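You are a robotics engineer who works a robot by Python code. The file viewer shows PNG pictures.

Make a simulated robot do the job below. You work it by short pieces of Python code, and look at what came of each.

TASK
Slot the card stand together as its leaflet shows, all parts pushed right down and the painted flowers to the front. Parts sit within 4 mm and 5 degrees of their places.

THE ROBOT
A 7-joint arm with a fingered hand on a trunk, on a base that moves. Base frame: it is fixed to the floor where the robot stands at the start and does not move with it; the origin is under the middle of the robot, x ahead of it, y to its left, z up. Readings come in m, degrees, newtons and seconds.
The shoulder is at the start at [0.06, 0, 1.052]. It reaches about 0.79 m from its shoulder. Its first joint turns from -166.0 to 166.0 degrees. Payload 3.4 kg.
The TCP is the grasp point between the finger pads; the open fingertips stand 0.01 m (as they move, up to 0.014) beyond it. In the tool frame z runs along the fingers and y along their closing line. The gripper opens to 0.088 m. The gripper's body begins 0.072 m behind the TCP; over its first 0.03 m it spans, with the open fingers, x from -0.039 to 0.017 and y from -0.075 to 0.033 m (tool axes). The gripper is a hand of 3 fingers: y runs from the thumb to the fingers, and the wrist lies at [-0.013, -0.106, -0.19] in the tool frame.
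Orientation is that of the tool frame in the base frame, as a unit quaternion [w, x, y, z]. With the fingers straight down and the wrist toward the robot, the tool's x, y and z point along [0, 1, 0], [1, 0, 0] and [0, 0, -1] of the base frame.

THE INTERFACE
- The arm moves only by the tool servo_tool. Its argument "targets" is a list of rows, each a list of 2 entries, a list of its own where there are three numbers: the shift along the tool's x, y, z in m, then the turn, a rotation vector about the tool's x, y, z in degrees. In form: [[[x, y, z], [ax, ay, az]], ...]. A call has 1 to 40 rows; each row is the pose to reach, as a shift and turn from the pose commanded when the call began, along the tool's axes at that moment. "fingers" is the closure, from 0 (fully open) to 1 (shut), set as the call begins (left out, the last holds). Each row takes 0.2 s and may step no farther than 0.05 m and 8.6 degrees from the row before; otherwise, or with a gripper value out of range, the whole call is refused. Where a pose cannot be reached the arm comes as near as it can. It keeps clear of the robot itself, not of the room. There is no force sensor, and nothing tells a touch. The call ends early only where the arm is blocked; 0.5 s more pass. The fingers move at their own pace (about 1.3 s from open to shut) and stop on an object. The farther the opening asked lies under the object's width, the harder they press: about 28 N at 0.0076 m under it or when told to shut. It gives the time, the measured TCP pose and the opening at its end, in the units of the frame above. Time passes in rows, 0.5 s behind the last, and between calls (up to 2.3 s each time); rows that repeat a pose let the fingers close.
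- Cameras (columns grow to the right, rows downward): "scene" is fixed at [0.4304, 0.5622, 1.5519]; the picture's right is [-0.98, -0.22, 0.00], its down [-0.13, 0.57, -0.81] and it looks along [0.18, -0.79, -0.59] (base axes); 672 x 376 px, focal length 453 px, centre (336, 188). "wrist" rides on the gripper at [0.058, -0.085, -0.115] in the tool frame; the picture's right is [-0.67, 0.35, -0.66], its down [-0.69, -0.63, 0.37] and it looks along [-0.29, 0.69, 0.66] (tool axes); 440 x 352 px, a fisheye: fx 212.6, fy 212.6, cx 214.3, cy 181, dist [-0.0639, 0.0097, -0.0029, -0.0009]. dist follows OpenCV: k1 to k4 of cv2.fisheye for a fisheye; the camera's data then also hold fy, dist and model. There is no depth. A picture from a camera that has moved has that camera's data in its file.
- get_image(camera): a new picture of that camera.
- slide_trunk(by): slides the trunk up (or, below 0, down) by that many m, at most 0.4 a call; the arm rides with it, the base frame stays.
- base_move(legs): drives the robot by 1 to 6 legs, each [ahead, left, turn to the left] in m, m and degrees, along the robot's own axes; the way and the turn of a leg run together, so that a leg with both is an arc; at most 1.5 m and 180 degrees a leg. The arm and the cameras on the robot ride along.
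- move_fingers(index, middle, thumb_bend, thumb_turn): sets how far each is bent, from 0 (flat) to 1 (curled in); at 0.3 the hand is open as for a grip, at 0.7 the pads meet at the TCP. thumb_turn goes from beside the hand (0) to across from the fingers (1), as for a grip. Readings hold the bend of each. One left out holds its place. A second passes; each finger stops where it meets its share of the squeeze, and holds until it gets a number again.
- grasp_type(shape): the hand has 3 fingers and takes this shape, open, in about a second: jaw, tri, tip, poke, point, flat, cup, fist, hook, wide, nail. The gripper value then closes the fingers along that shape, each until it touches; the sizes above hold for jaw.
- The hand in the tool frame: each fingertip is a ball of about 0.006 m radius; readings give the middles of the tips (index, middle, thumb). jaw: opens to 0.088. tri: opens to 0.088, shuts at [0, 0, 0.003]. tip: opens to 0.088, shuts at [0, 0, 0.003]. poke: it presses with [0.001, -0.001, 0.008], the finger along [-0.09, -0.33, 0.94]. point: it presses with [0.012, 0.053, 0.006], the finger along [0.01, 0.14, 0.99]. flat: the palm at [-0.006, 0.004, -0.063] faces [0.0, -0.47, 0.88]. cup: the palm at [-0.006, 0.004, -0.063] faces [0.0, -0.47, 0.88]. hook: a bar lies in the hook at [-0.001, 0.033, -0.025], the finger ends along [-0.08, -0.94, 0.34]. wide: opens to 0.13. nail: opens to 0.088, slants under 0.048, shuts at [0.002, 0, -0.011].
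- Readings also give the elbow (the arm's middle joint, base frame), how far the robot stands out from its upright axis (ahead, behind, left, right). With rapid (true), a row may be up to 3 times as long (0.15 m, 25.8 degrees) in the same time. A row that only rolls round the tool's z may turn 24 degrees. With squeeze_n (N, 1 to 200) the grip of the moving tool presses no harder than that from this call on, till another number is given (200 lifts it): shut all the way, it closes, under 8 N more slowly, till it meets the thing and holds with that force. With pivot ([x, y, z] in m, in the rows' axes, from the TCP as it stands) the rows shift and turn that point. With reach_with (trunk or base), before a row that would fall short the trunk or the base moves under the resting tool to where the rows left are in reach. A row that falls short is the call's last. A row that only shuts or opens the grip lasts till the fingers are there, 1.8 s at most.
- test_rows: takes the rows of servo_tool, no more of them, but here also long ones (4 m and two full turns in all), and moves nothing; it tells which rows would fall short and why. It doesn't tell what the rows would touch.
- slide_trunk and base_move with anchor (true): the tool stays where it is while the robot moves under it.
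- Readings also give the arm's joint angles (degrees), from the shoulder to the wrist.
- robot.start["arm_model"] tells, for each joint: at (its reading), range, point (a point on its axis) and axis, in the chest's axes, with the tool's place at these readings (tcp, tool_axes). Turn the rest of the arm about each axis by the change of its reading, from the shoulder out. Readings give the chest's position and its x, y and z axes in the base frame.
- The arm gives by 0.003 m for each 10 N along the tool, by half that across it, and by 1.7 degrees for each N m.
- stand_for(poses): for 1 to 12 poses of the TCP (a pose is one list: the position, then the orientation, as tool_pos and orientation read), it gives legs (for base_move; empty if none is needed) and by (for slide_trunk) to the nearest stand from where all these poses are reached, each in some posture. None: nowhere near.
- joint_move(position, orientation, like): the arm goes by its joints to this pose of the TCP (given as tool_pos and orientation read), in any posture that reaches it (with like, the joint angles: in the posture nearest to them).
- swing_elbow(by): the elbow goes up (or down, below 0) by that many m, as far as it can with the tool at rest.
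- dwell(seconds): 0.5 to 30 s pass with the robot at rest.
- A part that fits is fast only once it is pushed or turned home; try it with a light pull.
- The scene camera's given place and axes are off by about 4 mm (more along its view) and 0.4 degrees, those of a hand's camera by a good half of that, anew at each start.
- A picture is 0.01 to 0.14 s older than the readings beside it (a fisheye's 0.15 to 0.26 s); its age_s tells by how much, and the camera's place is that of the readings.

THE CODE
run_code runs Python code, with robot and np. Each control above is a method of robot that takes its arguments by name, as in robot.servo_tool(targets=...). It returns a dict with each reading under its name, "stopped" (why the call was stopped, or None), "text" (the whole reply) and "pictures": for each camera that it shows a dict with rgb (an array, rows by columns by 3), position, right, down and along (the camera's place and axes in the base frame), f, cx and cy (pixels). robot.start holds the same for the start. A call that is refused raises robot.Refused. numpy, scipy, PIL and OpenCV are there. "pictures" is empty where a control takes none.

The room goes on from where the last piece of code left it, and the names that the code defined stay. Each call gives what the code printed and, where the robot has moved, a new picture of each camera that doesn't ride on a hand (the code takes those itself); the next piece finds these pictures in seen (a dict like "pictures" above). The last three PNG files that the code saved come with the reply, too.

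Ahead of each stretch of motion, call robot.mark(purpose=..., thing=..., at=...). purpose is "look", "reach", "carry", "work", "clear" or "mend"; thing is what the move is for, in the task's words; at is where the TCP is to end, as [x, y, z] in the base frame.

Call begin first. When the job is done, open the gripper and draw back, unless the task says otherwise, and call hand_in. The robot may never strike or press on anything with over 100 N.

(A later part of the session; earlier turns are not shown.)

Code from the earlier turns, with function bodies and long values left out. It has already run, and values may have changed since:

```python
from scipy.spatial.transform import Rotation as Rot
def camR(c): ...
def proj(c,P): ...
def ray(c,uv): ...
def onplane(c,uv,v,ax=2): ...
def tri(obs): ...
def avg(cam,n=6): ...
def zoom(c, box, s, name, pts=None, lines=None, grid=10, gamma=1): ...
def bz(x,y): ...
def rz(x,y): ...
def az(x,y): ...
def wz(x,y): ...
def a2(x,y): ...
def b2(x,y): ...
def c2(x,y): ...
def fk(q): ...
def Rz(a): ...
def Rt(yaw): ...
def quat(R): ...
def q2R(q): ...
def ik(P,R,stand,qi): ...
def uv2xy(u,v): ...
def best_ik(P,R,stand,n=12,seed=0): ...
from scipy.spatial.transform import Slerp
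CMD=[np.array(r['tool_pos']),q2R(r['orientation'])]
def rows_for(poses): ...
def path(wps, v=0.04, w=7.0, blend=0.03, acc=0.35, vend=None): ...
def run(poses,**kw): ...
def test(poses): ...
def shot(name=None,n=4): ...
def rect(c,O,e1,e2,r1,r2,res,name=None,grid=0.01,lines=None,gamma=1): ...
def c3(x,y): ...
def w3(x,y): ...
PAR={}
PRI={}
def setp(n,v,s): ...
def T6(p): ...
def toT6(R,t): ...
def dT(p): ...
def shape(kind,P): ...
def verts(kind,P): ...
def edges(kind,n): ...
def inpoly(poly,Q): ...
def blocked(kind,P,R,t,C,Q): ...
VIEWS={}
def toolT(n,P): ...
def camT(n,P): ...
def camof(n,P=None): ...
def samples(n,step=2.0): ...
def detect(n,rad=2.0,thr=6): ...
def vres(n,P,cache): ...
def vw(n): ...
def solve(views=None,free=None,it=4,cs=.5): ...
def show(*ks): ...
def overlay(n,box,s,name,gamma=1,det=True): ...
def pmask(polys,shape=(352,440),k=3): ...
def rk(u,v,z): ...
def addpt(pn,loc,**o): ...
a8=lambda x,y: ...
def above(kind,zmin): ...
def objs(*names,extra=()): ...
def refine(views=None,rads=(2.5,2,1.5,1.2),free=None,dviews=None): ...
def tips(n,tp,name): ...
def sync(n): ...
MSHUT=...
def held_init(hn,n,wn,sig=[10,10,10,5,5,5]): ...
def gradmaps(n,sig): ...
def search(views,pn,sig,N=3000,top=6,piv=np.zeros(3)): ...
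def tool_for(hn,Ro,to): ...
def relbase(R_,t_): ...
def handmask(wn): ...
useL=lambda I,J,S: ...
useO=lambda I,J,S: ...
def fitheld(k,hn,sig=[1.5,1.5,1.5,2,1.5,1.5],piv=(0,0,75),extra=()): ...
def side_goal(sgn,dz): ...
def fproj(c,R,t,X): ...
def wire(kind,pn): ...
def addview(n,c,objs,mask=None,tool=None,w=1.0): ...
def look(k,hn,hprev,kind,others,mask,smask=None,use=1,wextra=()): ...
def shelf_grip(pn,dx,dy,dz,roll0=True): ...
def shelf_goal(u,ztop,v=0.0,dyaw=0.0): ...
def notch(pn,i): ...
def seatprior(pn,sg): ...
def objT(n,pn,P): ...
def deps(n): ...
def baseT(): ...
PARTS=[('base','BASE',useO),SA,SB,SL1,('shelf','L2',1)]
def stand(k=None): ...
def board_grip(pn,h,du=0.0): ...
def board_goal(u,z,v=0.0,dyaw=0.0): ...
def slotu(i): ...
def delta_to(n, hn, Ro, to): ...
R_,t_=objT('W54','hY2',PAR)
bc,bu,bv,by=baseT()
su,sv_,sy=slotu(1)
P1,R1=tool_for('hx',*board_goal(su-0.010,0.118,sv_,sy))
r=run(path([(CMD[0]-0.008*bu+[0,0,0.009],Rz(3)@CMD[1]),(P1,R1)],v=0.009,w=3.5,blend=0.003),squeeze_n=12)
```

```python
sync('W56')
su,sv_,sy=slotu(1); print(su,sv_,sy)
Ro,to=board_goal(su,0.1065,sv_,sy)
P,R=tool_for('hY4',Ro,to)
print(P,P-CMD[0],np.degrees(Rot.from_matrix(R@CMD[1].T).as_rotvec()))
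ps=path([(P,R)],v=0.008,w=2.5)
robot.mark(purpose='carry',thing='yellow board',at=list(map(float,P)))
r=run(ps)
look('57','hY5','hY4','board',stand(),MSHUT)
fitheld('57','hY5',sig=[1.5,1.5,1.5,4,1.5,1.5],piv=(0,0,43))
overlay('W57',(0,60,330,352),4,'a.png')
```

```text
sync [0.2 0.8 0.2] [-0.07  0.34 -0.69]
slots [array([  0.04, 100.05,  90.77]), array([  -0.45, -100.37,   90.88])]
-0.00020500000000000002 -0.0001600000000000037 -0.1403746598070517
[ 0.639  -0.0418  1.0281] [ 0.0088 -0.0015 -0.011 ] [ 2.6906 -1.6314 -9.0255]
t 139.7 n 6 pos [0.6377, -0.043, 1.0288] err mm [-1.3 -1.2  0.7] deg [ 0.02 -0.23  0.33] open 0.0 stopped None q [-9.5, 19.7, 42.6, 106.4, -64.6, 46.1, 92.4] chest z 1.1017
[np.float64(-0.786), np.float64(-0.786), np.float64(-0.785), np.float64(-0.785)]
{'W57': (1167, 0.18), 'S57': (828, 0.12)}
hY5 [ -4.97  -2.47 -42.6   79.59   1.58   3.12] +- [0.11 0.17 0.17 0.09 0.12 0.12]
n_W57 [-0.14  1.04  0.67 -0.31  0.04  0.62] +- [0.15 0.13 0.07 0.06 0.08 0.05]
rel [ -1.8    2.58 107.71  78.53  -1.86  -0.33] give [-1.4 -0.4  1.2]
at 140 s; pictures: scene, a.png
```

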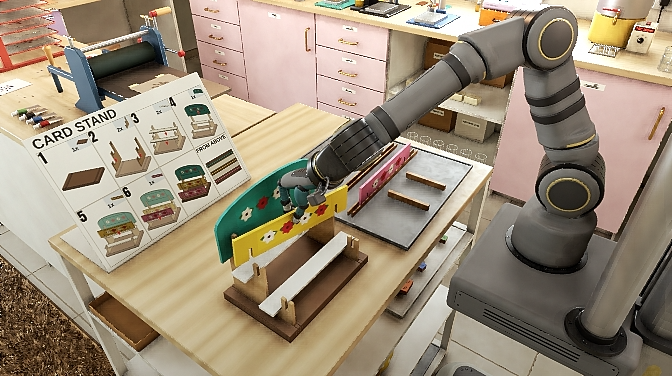

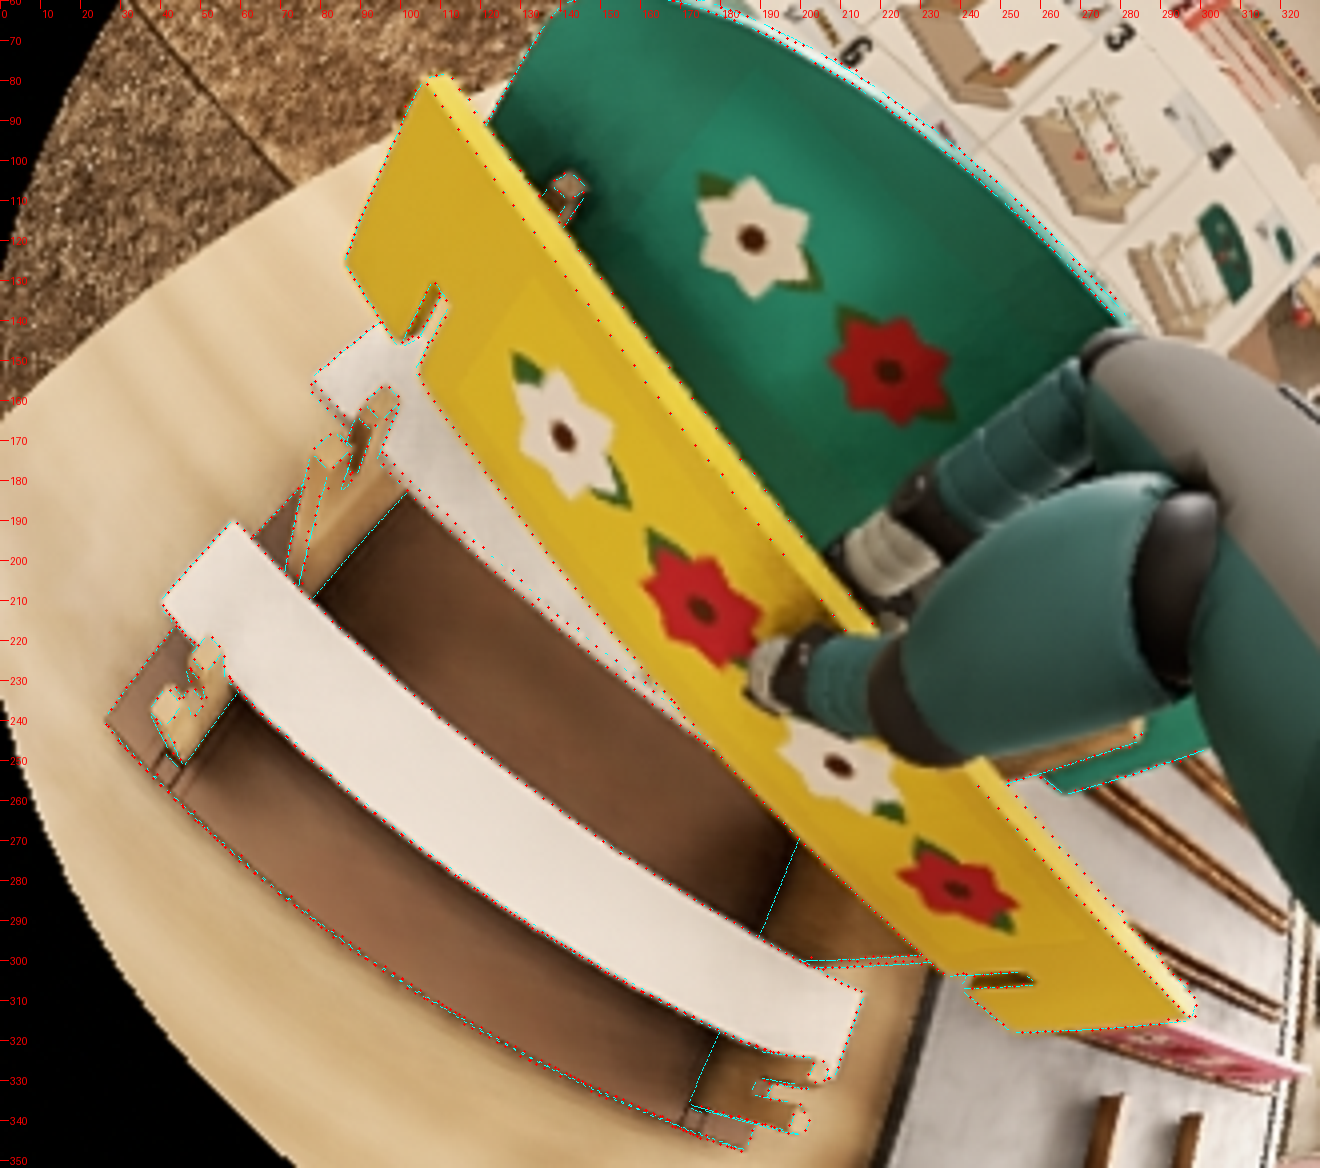

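```python
robot.mark(purpose='mend',thing='yellow board',at=list(map(float,CMD[0])))
for i,k in enumerate(['58','59']):
    x=robot.dwell(seconds=0.5); print(x['time_s'],x['bend'],x['fingertips'])
    look(k,'hY%d'%(6+i),'hY%d'%(5+i),'board',stand(),MSHUT)
    fitheld(k,'hY%d'%(6+i),sig=[1.5,1.5,1.5,5,1.5,1.5],piv=(0,0,43))
```

```text
140.2 [0.68, 0.7, 0.7, 1.0] [[0.0055, 0.0065, 0.0039], [-0.0088, 0.005, 0.0027], [0.0033, -0.0079, 0.0027]]
[np.float64(-0.878), np.float64(-0.878), np.float64(-0.877), np.float64(-0.877)]
{'W58': (1166, 0.19), 'S58': (829, 0.11)}
hY6 [ -5.67  -0.24 -42.25  83.68  -0.68   4.36] +- [0.1  0.14 0.16 0.07 0.1  0.12]
n_W58 [ 0.13  1.01 -0.37 -0.1  -0.11 -0.13] +- [0.14 0.13 0.07 0.06 0.07 0.04]
rel [ -2.25   5.46 107.36  81.93  -4.14   0.66] give [-1.  -0.1  0.4]
140.7 [0.68, 0.7, 0.7, 1.0] [[0.004, 0.0059, 0.0038], [-0.0088, 0.005, 0.0027], [0.0019, -0.0066, 0.0029]]
[np.float64(-0.883), np.float64(-0.883), np.float64(-0.883), np.float64(-0.882)]
{'W59': (1171, 0.19), 'S59': (828, 0.12)}
hY7 [ -5.64  -0.19 -42.24  83.65  -0.71   4.35] +- [0.1  0.14 0.16 0.07 0.1  0.12]
n_W59 [ 0.11  0.93 -0.32 -0.07 -0.11 -0.13] +- [0.14 0.13 0.07 0.06 0.07 0.04]
rel [ -2.19   5.44 107.44  81.91  -4.18   0.67] give [-1.1 -0.2  0.5]
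at 141 s; pictures: scene
```

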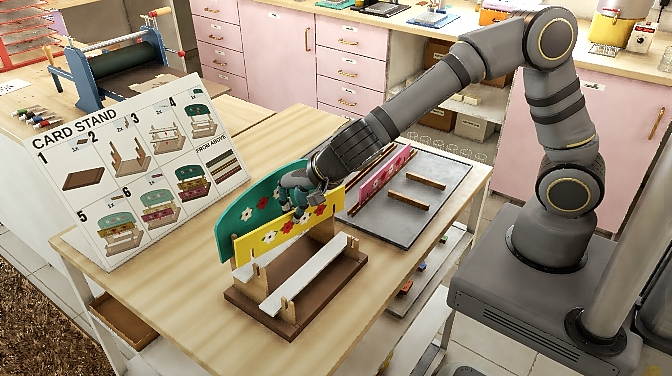

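```python
def smooth(P,R,n,hold=0):
    sl=Slerp([0,1],Rot.from_matrix([CMD[1],R])); s=np.arange(1,n+1)/n; s=s-np.sin(2*np.pi*s)/(2*np.pi)
    return [(CMD[0]+(P-CMD[0])*a,sl(min(a,1)).as_matrix()) for a in s]+[(P,R)]*hold
sync('W59')
Ro,to=board_goal(su,0.1055,sv_,sy)
P,R=tool_for('hY7',Ro,to)
print(P,P-CMD[0],np.degrees(Rot.from_matrix(R@CMD[1].T).as_rotvec()))
robot.mark(purpose='carry',thing='yellow board',at=list(map(float,P)))
r=run(smooth(P,R,12,1))
look('60','hY8','hY7','board',stand(),MSHUT)
fitheld('60','hY8',sig=[1.5,1.5,1.5,4,1.5,1.5],piv=(0,0,43))
overlay('W60',(0,60,330,352),4,'a.png')
```

```text
sync [-1.1 -0.2  0.5] [-0.02 -0.3   0.15]
[ 0.6387 -0.0446  1.0266] [ 0.0008 -0.0027 -0.0019] [-4.0102  1.3807  7.9231]
t 143.4 n 13 pos [0.6385, -0.044, 1.0259] err mm [-0.2  0.6 -0.7] deg [ 0.25  0.25 -0.14] open 0.0 stopped None q [-7.9, 19.8, 43.2, 106.7, -64.8, 43.4, 83.3] chest z 1.1017
[np.float64(-0.745), np.float64(-0.745), np.float64(-0.744), np.float64(-0.744)]
{'W60': (1227, 0.18), 'S60': (810, 0.11)}
hY8 [ -4.62  -1.7  -43.01  96.35  -2.01   3.42] +- [0.09 0.12 0.19 0.07 0.11 0.12]
n_W60 [ 1.64  2.1   0.04  0.03 -0.07 -0.09] +- [0.12 0.12 0.07 0.06 0.06 0.05]
rel [  0.8   -1.08 104.85 102.5   -0.61  -0.43] give [0.1 0.3 0. ]
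at 143 s; pictures: scene, a.png
```

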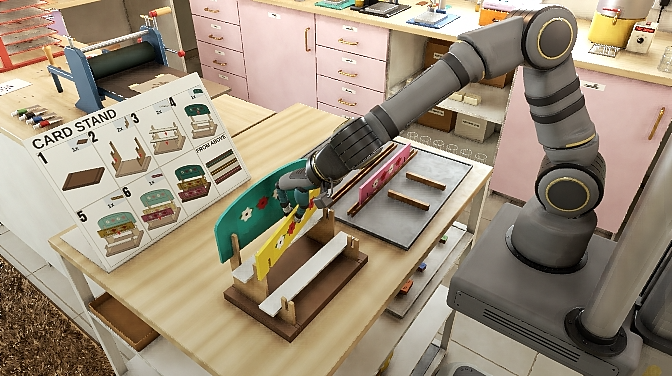

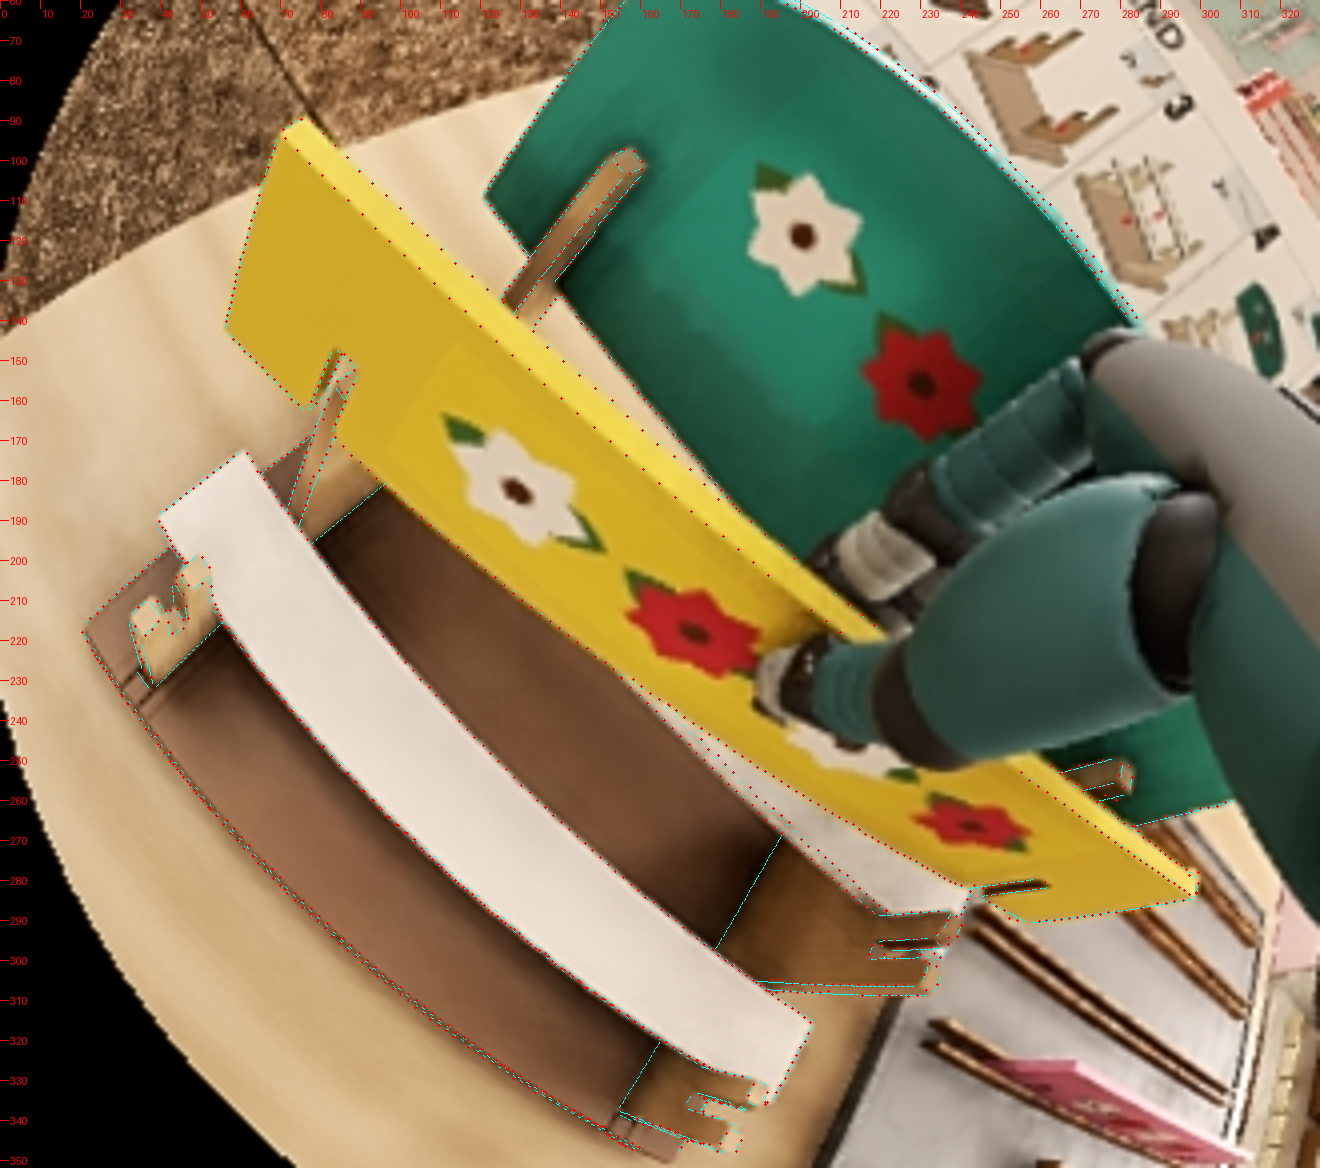

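```python
print(r['bend'],r['fingertips'])
robot.mark(purpose='mend',thing='yellow board',at=list(map(float,CMD[0])))
x=robot.dwell(seconds=1.0); print(x['time_s'],x['bend'],x['fingertips'])
look('61','hY9','hY8','board',stand(),MSHUT)
fitheld('61','hY9',sig=[1.5,1.5,1.5,7,1.5,1.5],piv=(0,0,43))
overlay('W61',(0,60,330,352),4,'a.png')
zoom(VIEWS['W61']['c'],(160,150,280,270),9,'b.png')
```

```text
[0.67, 0.69, 0.7, 1.0] [[0.0069, 0.0034, 0.0035], [-0.0092, 0.0066, 0.0032], [0.0002, -0.0076, 0.0028]]
144.4 [0.67, 0.69, 0.7, 1.0] [[0.0069, 0.0034, 0.0035], [-0.0092, 0.0066, 0.0032], [0.0002, -0.0076, 0.0028]]
[np.float64(-0.84), np.float64(-0.84), np.float64(-0.839), np.float64(-0.839)]
{'W61': (1241, 0.16), 'S61': (813, 0.11)}
hY9 [ -4.65  -1.72 -42.96  96.36  -2.03   3.4 ] +- [0.09 0.12 0.19 0.06 0.1  0.12]
n_W61 [ 2.06  1.47 -0.56  0.01 -0.08 -0.09] +- [0.11 0.12 0.07 0.06 0.06 0.05]
rel [  1.58  -1.7  104.2  102.49  -0.6   -0.46] give [ 0.6 -0.5 -0.7]
at 144 s; pictures: scene, a.png, b.png
```

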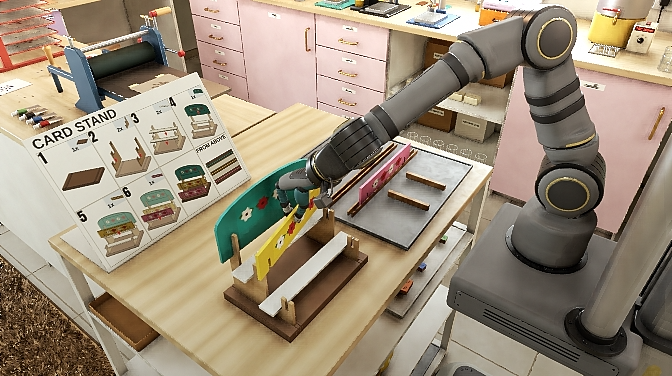

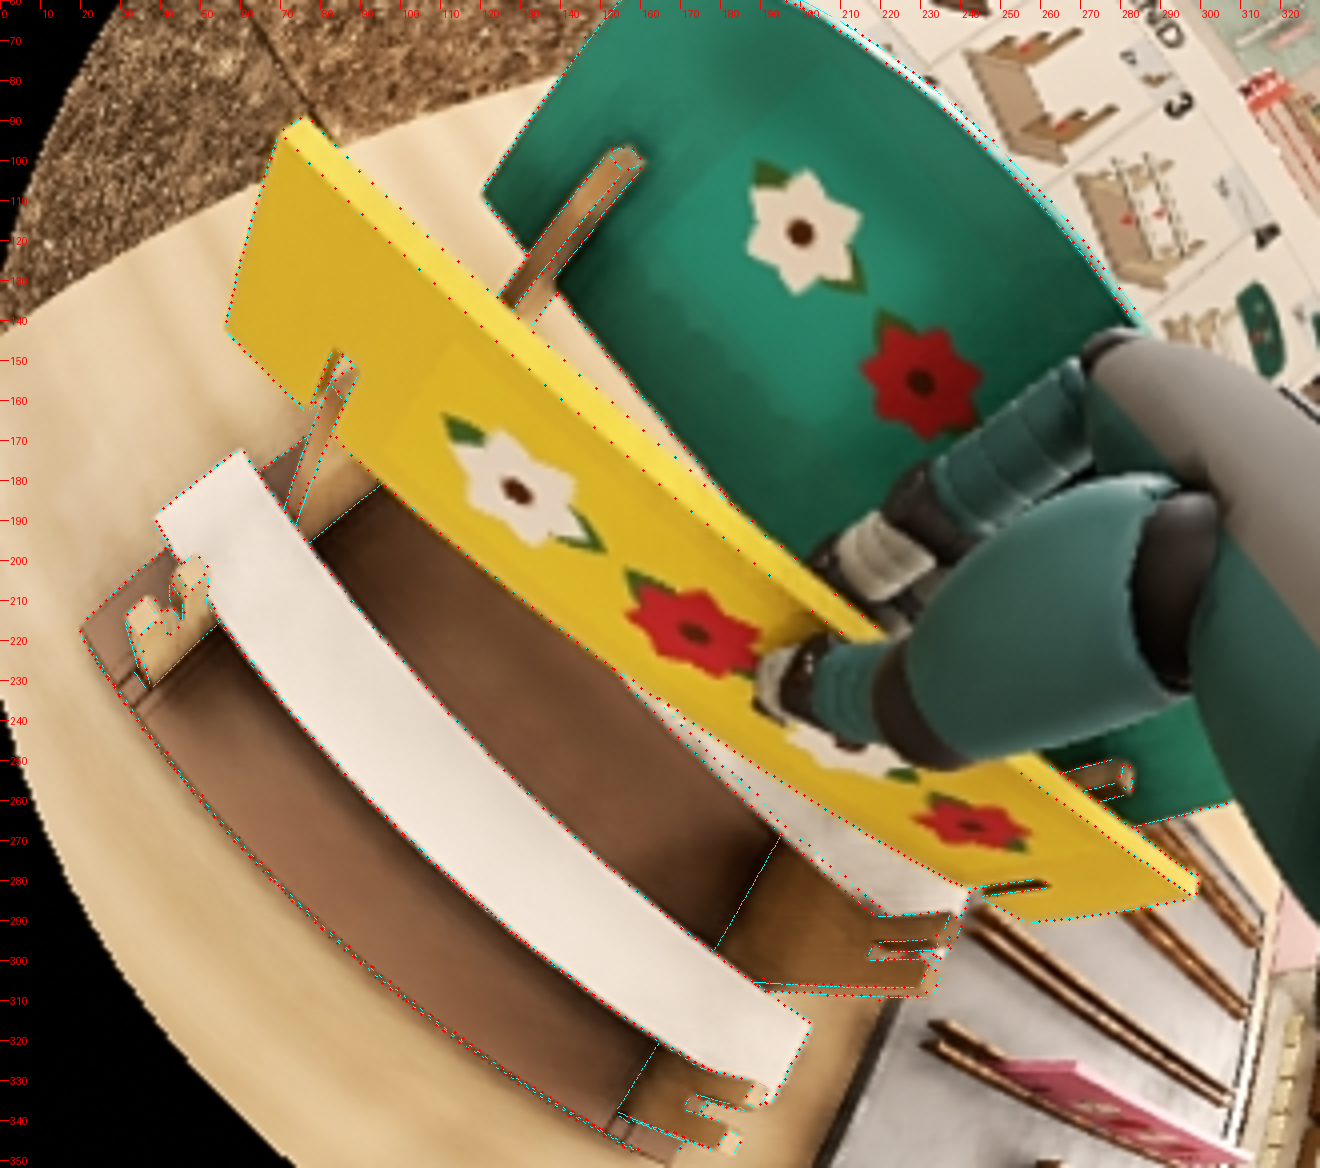

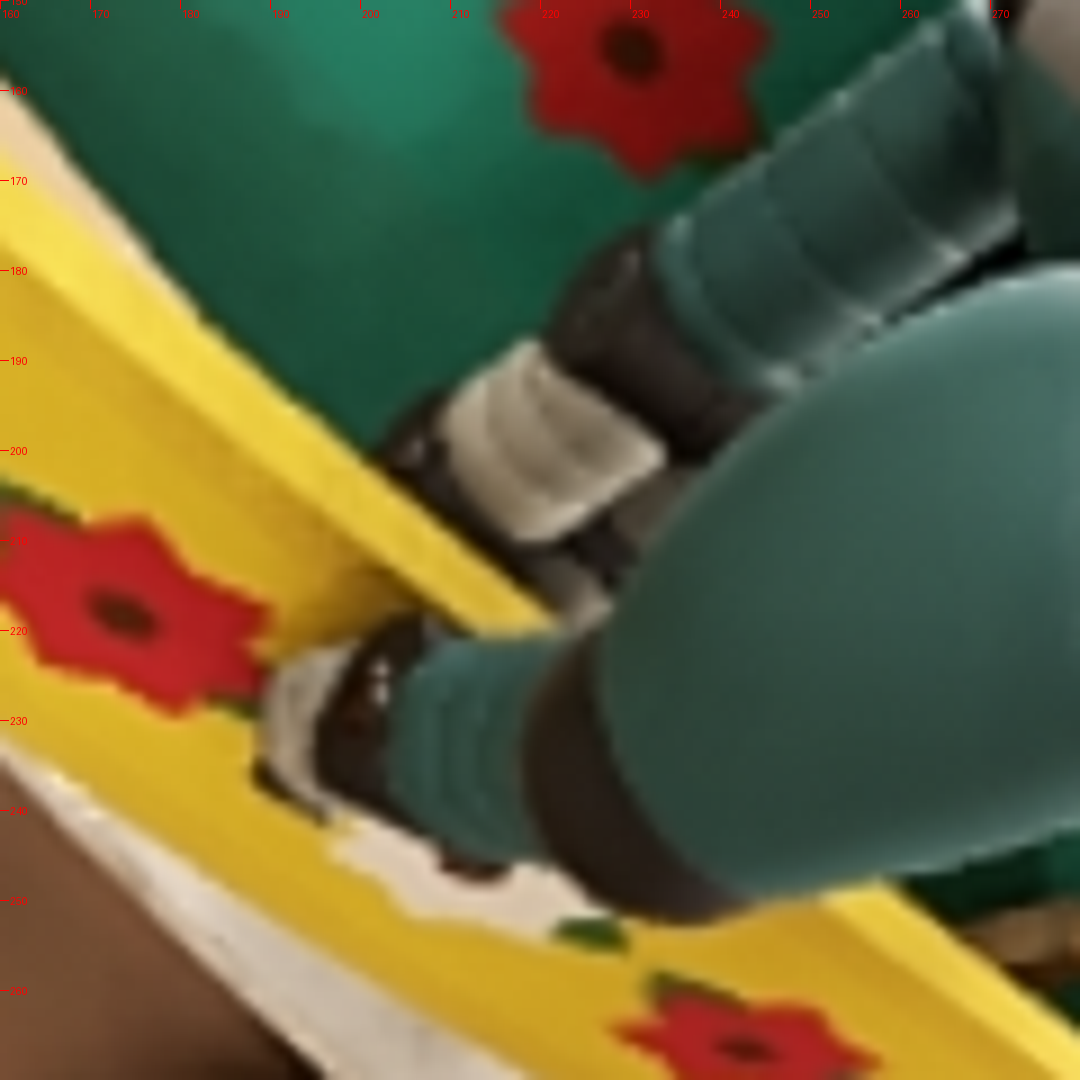

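```python
robot.mark(purpose='mend',thing='yellow board',at=list(map(float,CMD[0])))
x=robot.move_fingers(index=0.685,middle=0.685,thumb_bend=0.73); print(x['time_s'],x['opening'],x['bend'],x['fingertips'],x['stopped'])
look('62','hY10','hY9','board',stand(),MSHUT)
fitheld('62','hY10',sig=[1.5,1.5,1.5,7,1.5,1.5],piv=(0,0,43))
overlay('W62',(0,60,330,352),4,'a.png')
```

```text
145.4 0.0019 [0.65, 0.66, 0.69, 1.0] [[0.0068, 0.0078, 0.0049], [-0.0104, 0.0091, 0.0045], [0.0002, -0.0076, 0.0028]] None
[np.float64(-0.635), np.float64(-0.56), np.float64(-0.556), np.float64(-0.517)]
{'W62': (1204, 0.18), 'S62': (815, 0.11)}
hY10 [ -5.17   5.88 -43.25  96.9  -12.73   4.93] +- [0.09 0.12 0.18 0.07 0.1  0.15]
n_W62 [ 2.02  1.41 -0.57  0.05 -0.08 -0.06] +- [0.13 0.13 0.07 0.06 0.07 0.05]
rel [  0.25   5.75 103.73 103.79 -11.27   1.01] give [ 0.6 -0.6 -0.7]
at 145 s; pictures: scene, a.png
```

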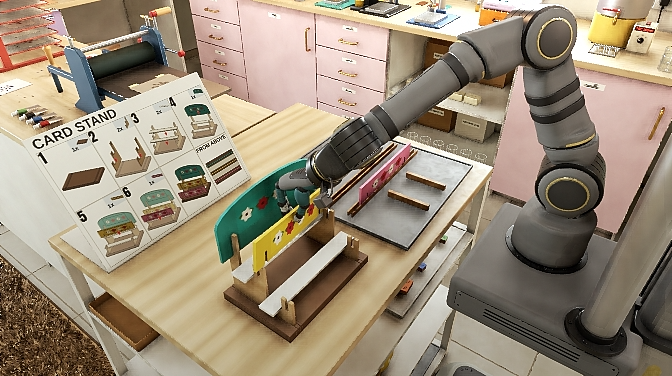

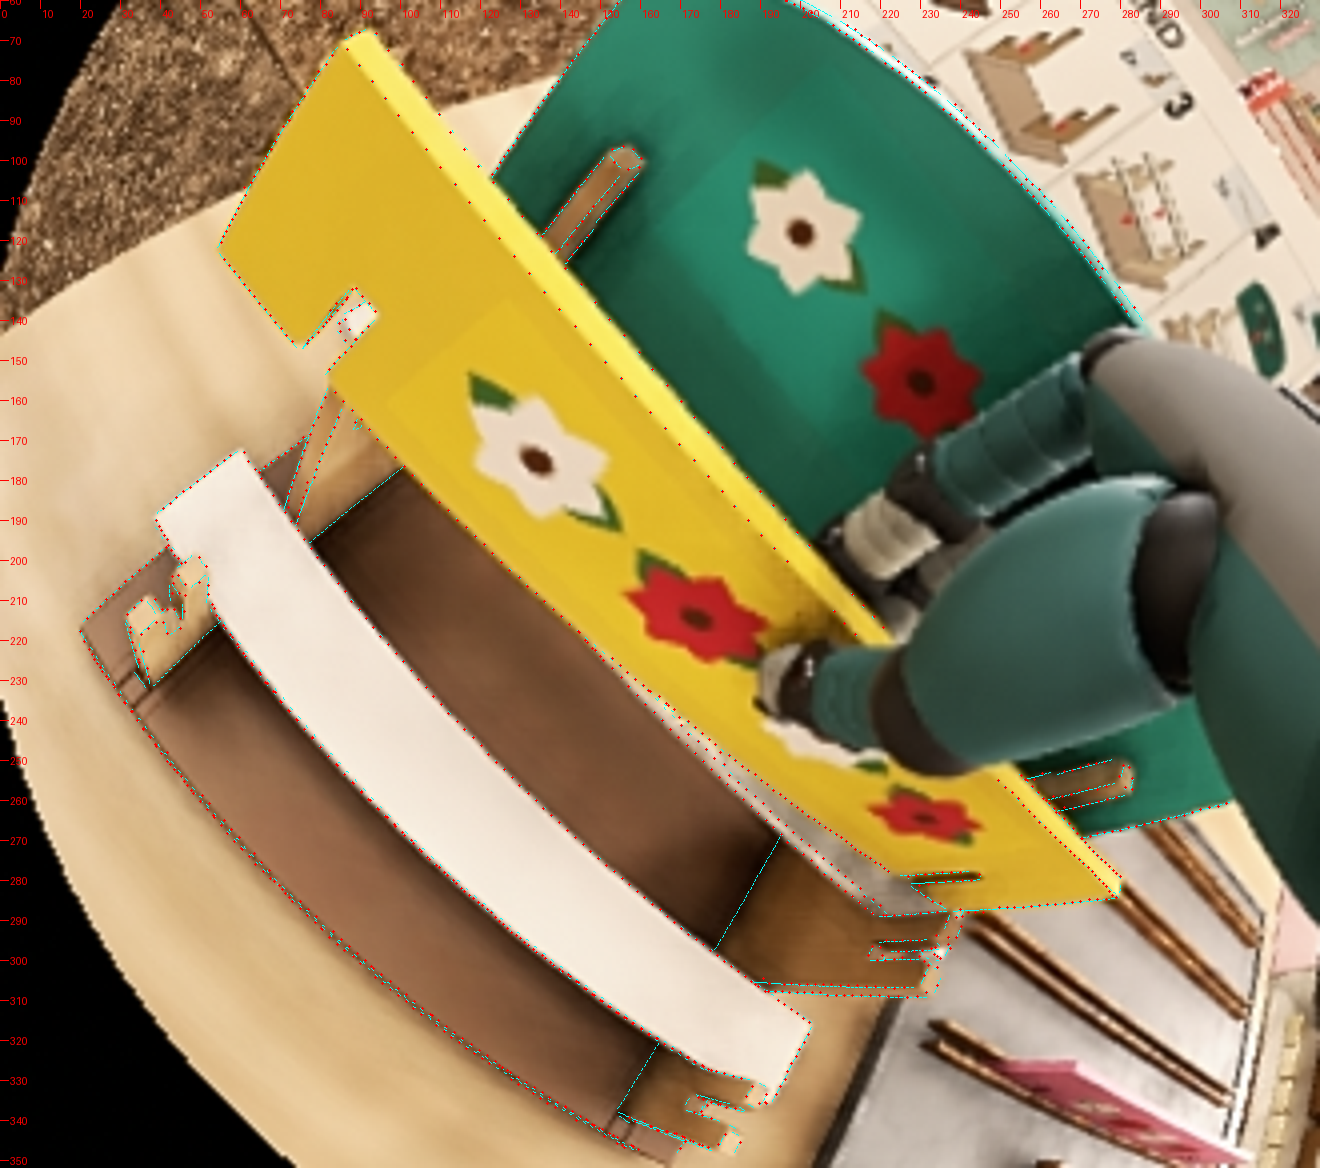

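```python
robot.mark(purpose='mend',thing='yellow board',at=list(map(float,CMD[0])))
x=robot.move_fingers(thumb_bend=0.82); print(x['time_s'],x['opening'],x['bend'],x['fingertips'],x['stopped'])
look('63','hY11','hY10','board',stand(),MSHUT)
fitheld('63','hY11',sig=[1.5,1.5,1.5,7,3,1.5],piv=(0,0,43))
overlay('W63',(0,60,330,352),4,'a.png')
```

```text
146.3 0.0005 [0.63, 0.65, 0.72, 1.0] [[0.0063, 0.0111, 0.0058], [-0.009, 0.0101, 0.0039], [0.001, -0.0035, 0.0016]] None
[np.float64(-0.809), np.float64(-0.809), np.float64(-0.809), np.float64(-0.774)]
{'W63': (1270, 0.17), 'S63': (832, 0.11)}
hY11 [ -0.95   7.45 -43.53  89.09 -12.26   4.48] +- [0.1  0.12 0.16 0.07 0.09 0.14]
n_W63 [ 2.06  1.34 -0.51  0.04 -0.04 -0.07] +- [0.11 0.13 0.07 0.06 0.07 0.05]
rel [  4.52   7.77 103.77  96.06 -11.31   0.39] give [ 0.8 -0.7 -0.6]
at 146 s; pictures: scene, a.png
```

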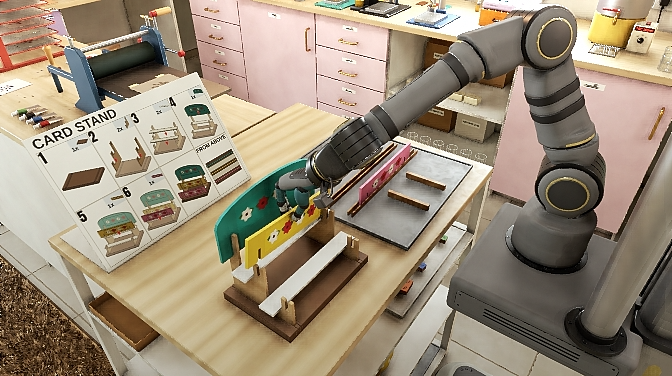

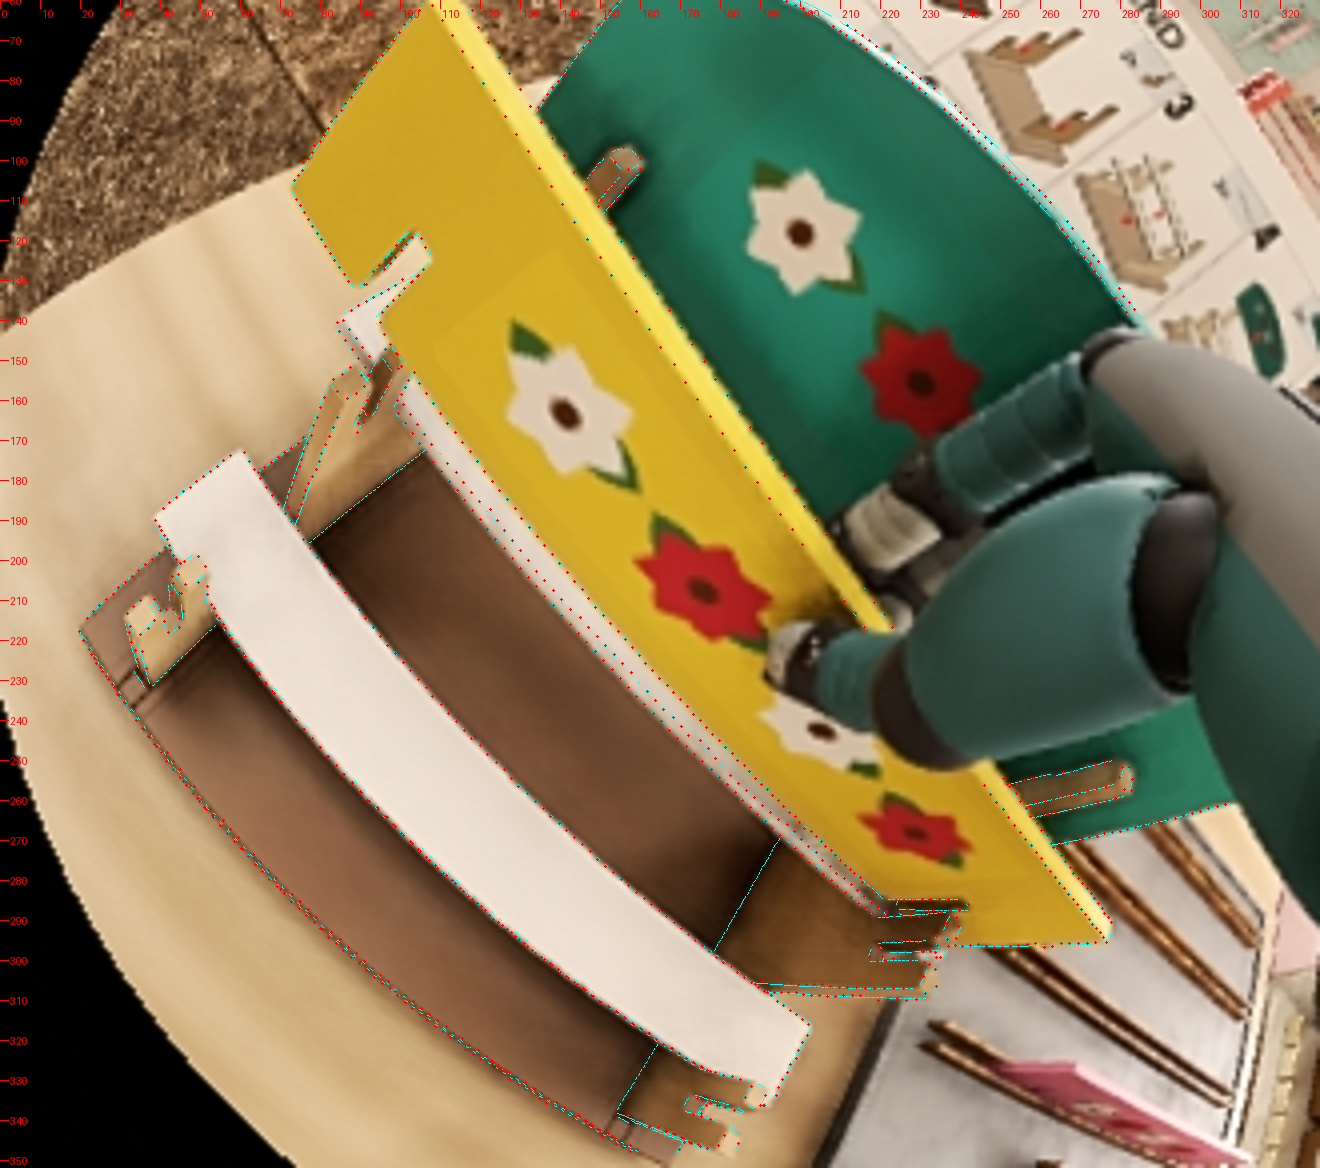

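```python
sync('W63')
Ro1,to1=board_goal(0.005,0.110,0.004,6.3); P1,R1=tool_for('hY11',Ro1,to1)
Ro,to=board_goal(su,0.1062,sv_,sy); P,R=tool_for('hY11',Ro,to)
print(P1-CMD[0],P-CMD[0],np.degrees(Rot.from_matrix(R@CMD[1].T).as_rotvec()))
ps=path([(P1,R1),(P,R)],v=0.005,w=1.8,blend=0.006,acc=0.3)
print(len(ps))
Ro3,to3=board_goal(su,0.044,sv_,sy)
print(test(ps+[tool_for('hY11',Ro3,to3)]))
```

```text
sync [ 0.8 -0.7 -0.6] [ 0.26  0.18 -0.04]
[0.0013 0.0047 0.0067] [-0.0049  0.0032  0.0029] [-10.6985   3.6932  -6.214 ]
13
every row is in reach
fingertips at the last pose, as now bent (base frame): [[0.646, -0.042, 0.962], [0.64, -0.054, 0.966], [0.631, -0.039, 0.965]]
{'stopped': None, 'text': 'every row is in reach\nfingertips at the last pose, as now bent (base frame): [[0.646, -0.042, 0.962], [0.64, -0.054, 0.966], [0.631, -0.039, 0.965]]', 'every row is in reach': '', 'fingertips at the last pose, as now bent (base frame)': [[0.646, -0.042, 0.962], [0.64, -0.054, 0.966], [0.631, -0.039, 0.965]], 'pictures': {}}
at 146 s; pictures: scene
```

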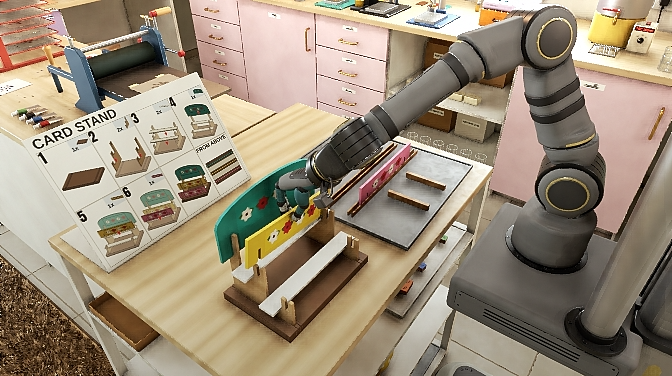

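```python
robot.mark(purpose='mend',thing='yellow board',at=list(map(float,P)))
r=run(ps+[ps[-1]]); print(r['bend'],r['fingertips'])
look('64','hY12','hY11','board',stand(),MSHUT)
fitheld('64','hY12',sig=[1.5,1.5,1.5,5,3,1.5],piv=(0,0,43))
overlay('W64',(0,60,330,352),4,'a.png')
```

```text
t 149.2 n 14 pos [0.6346, -0.0406, 1.0307] err mm [-0.   1.5  1.8] deg [-0.36 -0.2   0.52] open 0.001 stopped None q [-18.3, 26.5, 40.6, 97.8, -67.9, 62.9, 83.4] chest z 1.1017
[0.63, 0.65, 0.72, 1.0] [[0.0063, 0.0111, 0.0058], [-0.0092, 0.0101, 0.005], [0.001, -0.0035, 0.0016]]
[np.float64(-0.747), np.float64(-0.746), np.float64(-0.746), np.float64(-0.575)]
{'W64': (1180, 0.21), 'S64': (787, 0.14)}
hY12 [  5.24  12.67 -41.76  92.95 -19.9   -5.38] +- [0.12 0.13 0.19 0.08 0.09 0.15]
n_W64 [ 0.24  1.36  0.44 -0.09 -0.56  0.53] +- [0.17 0.22 0.11 0.08 0.08 0.05]
rel [  6.62   6.6  109.44  95.25  -7.08  -9.87] give [0.7 1.  2. ]
at 149 s; pictures: scene, a.png
```

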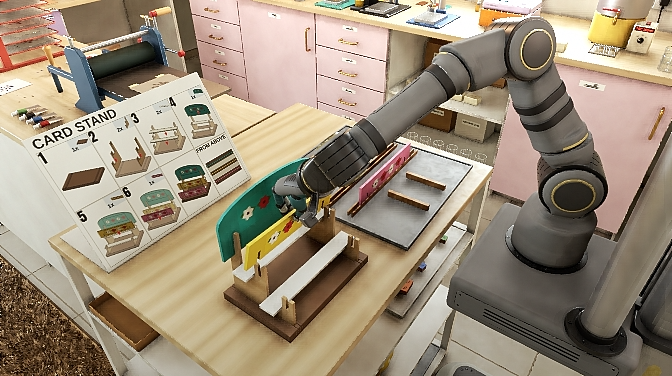

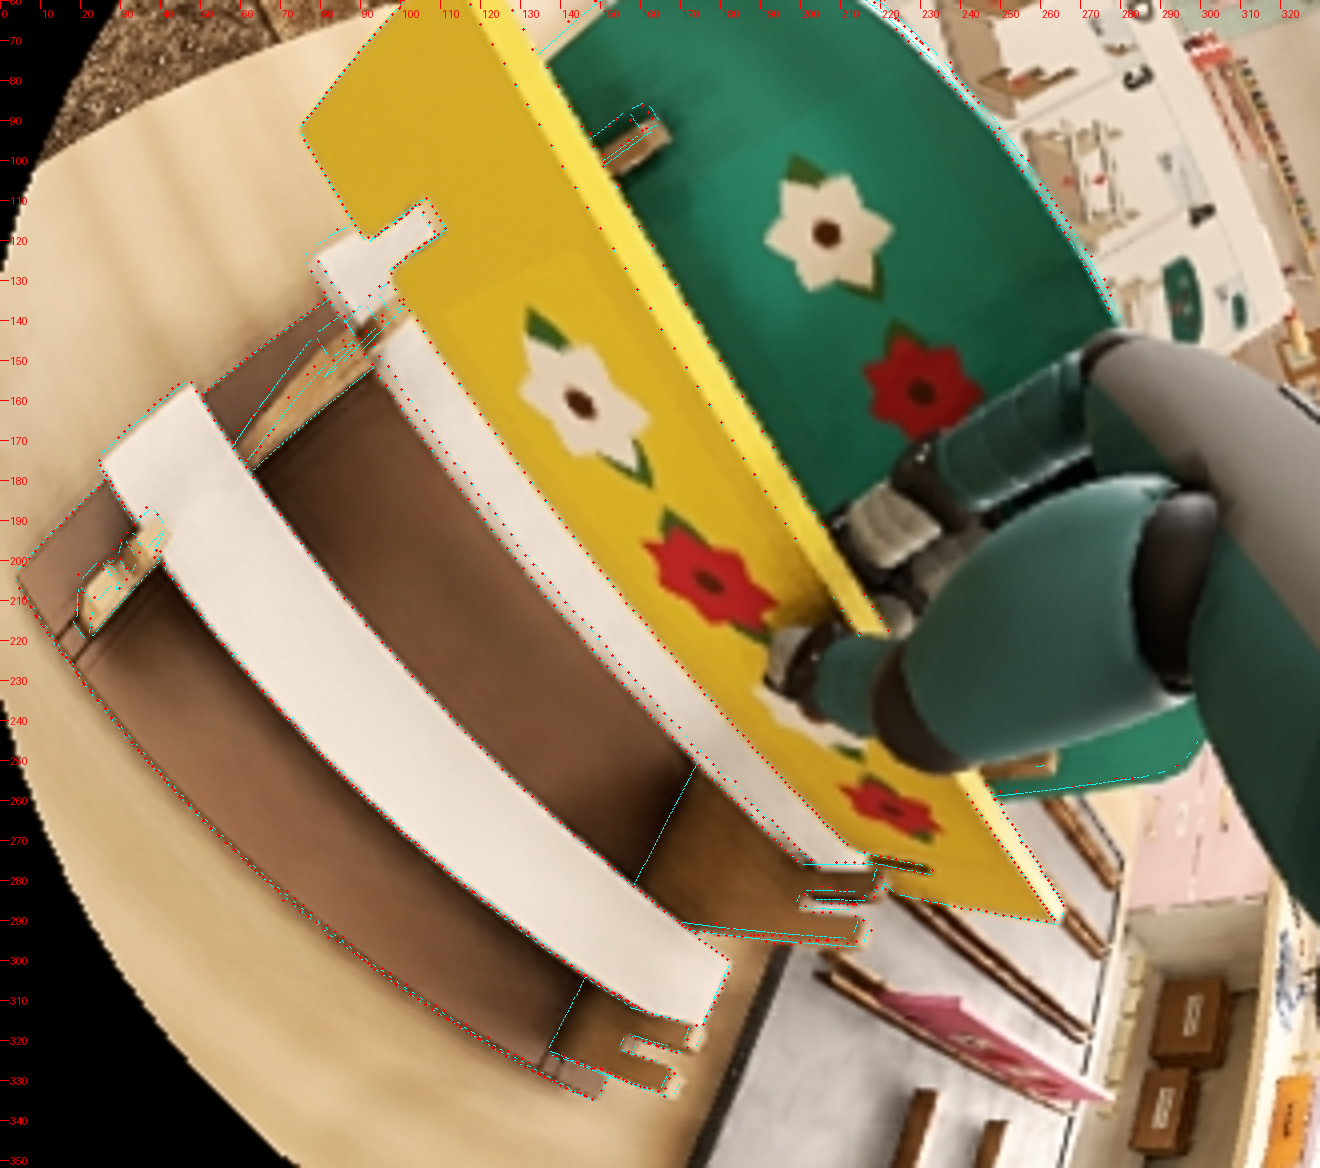

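```python
overlay('W64',(10,70,180,230),7,'a.png')
overlay('W64',(130,230,310,345),7,'b.png')
overlay('S64',(200,150,380,350),6,'c.png')
for p_ in PARTS: show(p_[1])
```

```text
BASE [635.99 -45.08 878.61  66.08   0.01   0.03] +- [0.41 0.4  0.72 0.07 0.04 0.04]
A2 [676.68  46.42 864.39 -23.91  -0.03   0.05] +- [0.46 0.43 0.73 0.08 0.08 0.08]
B2 [ 594.87 -136.38  864.5   -23.9     0.06    0.14] +- [0.41 0.42 0.73 0.11 0.11 0.14]
L1 [607.32 -32.39 910.16  65.88   0.19  -0.06] +- [0.41 0.44 0.74 0.1  0.15 0.68]
L2 [663.97 -57.72 955.41  65.88   0.2    0.01] +- [0.42 0.47 0.74 0.13 0.17 0.4 ]
G2 [692.74 -70.43 975.94  65.93   0.15  -0.15] +- [0.44 0.43 0.71 0.12 0.15 0.2 ]
at 149 s; pictures: a.png, b.png, c.png
```

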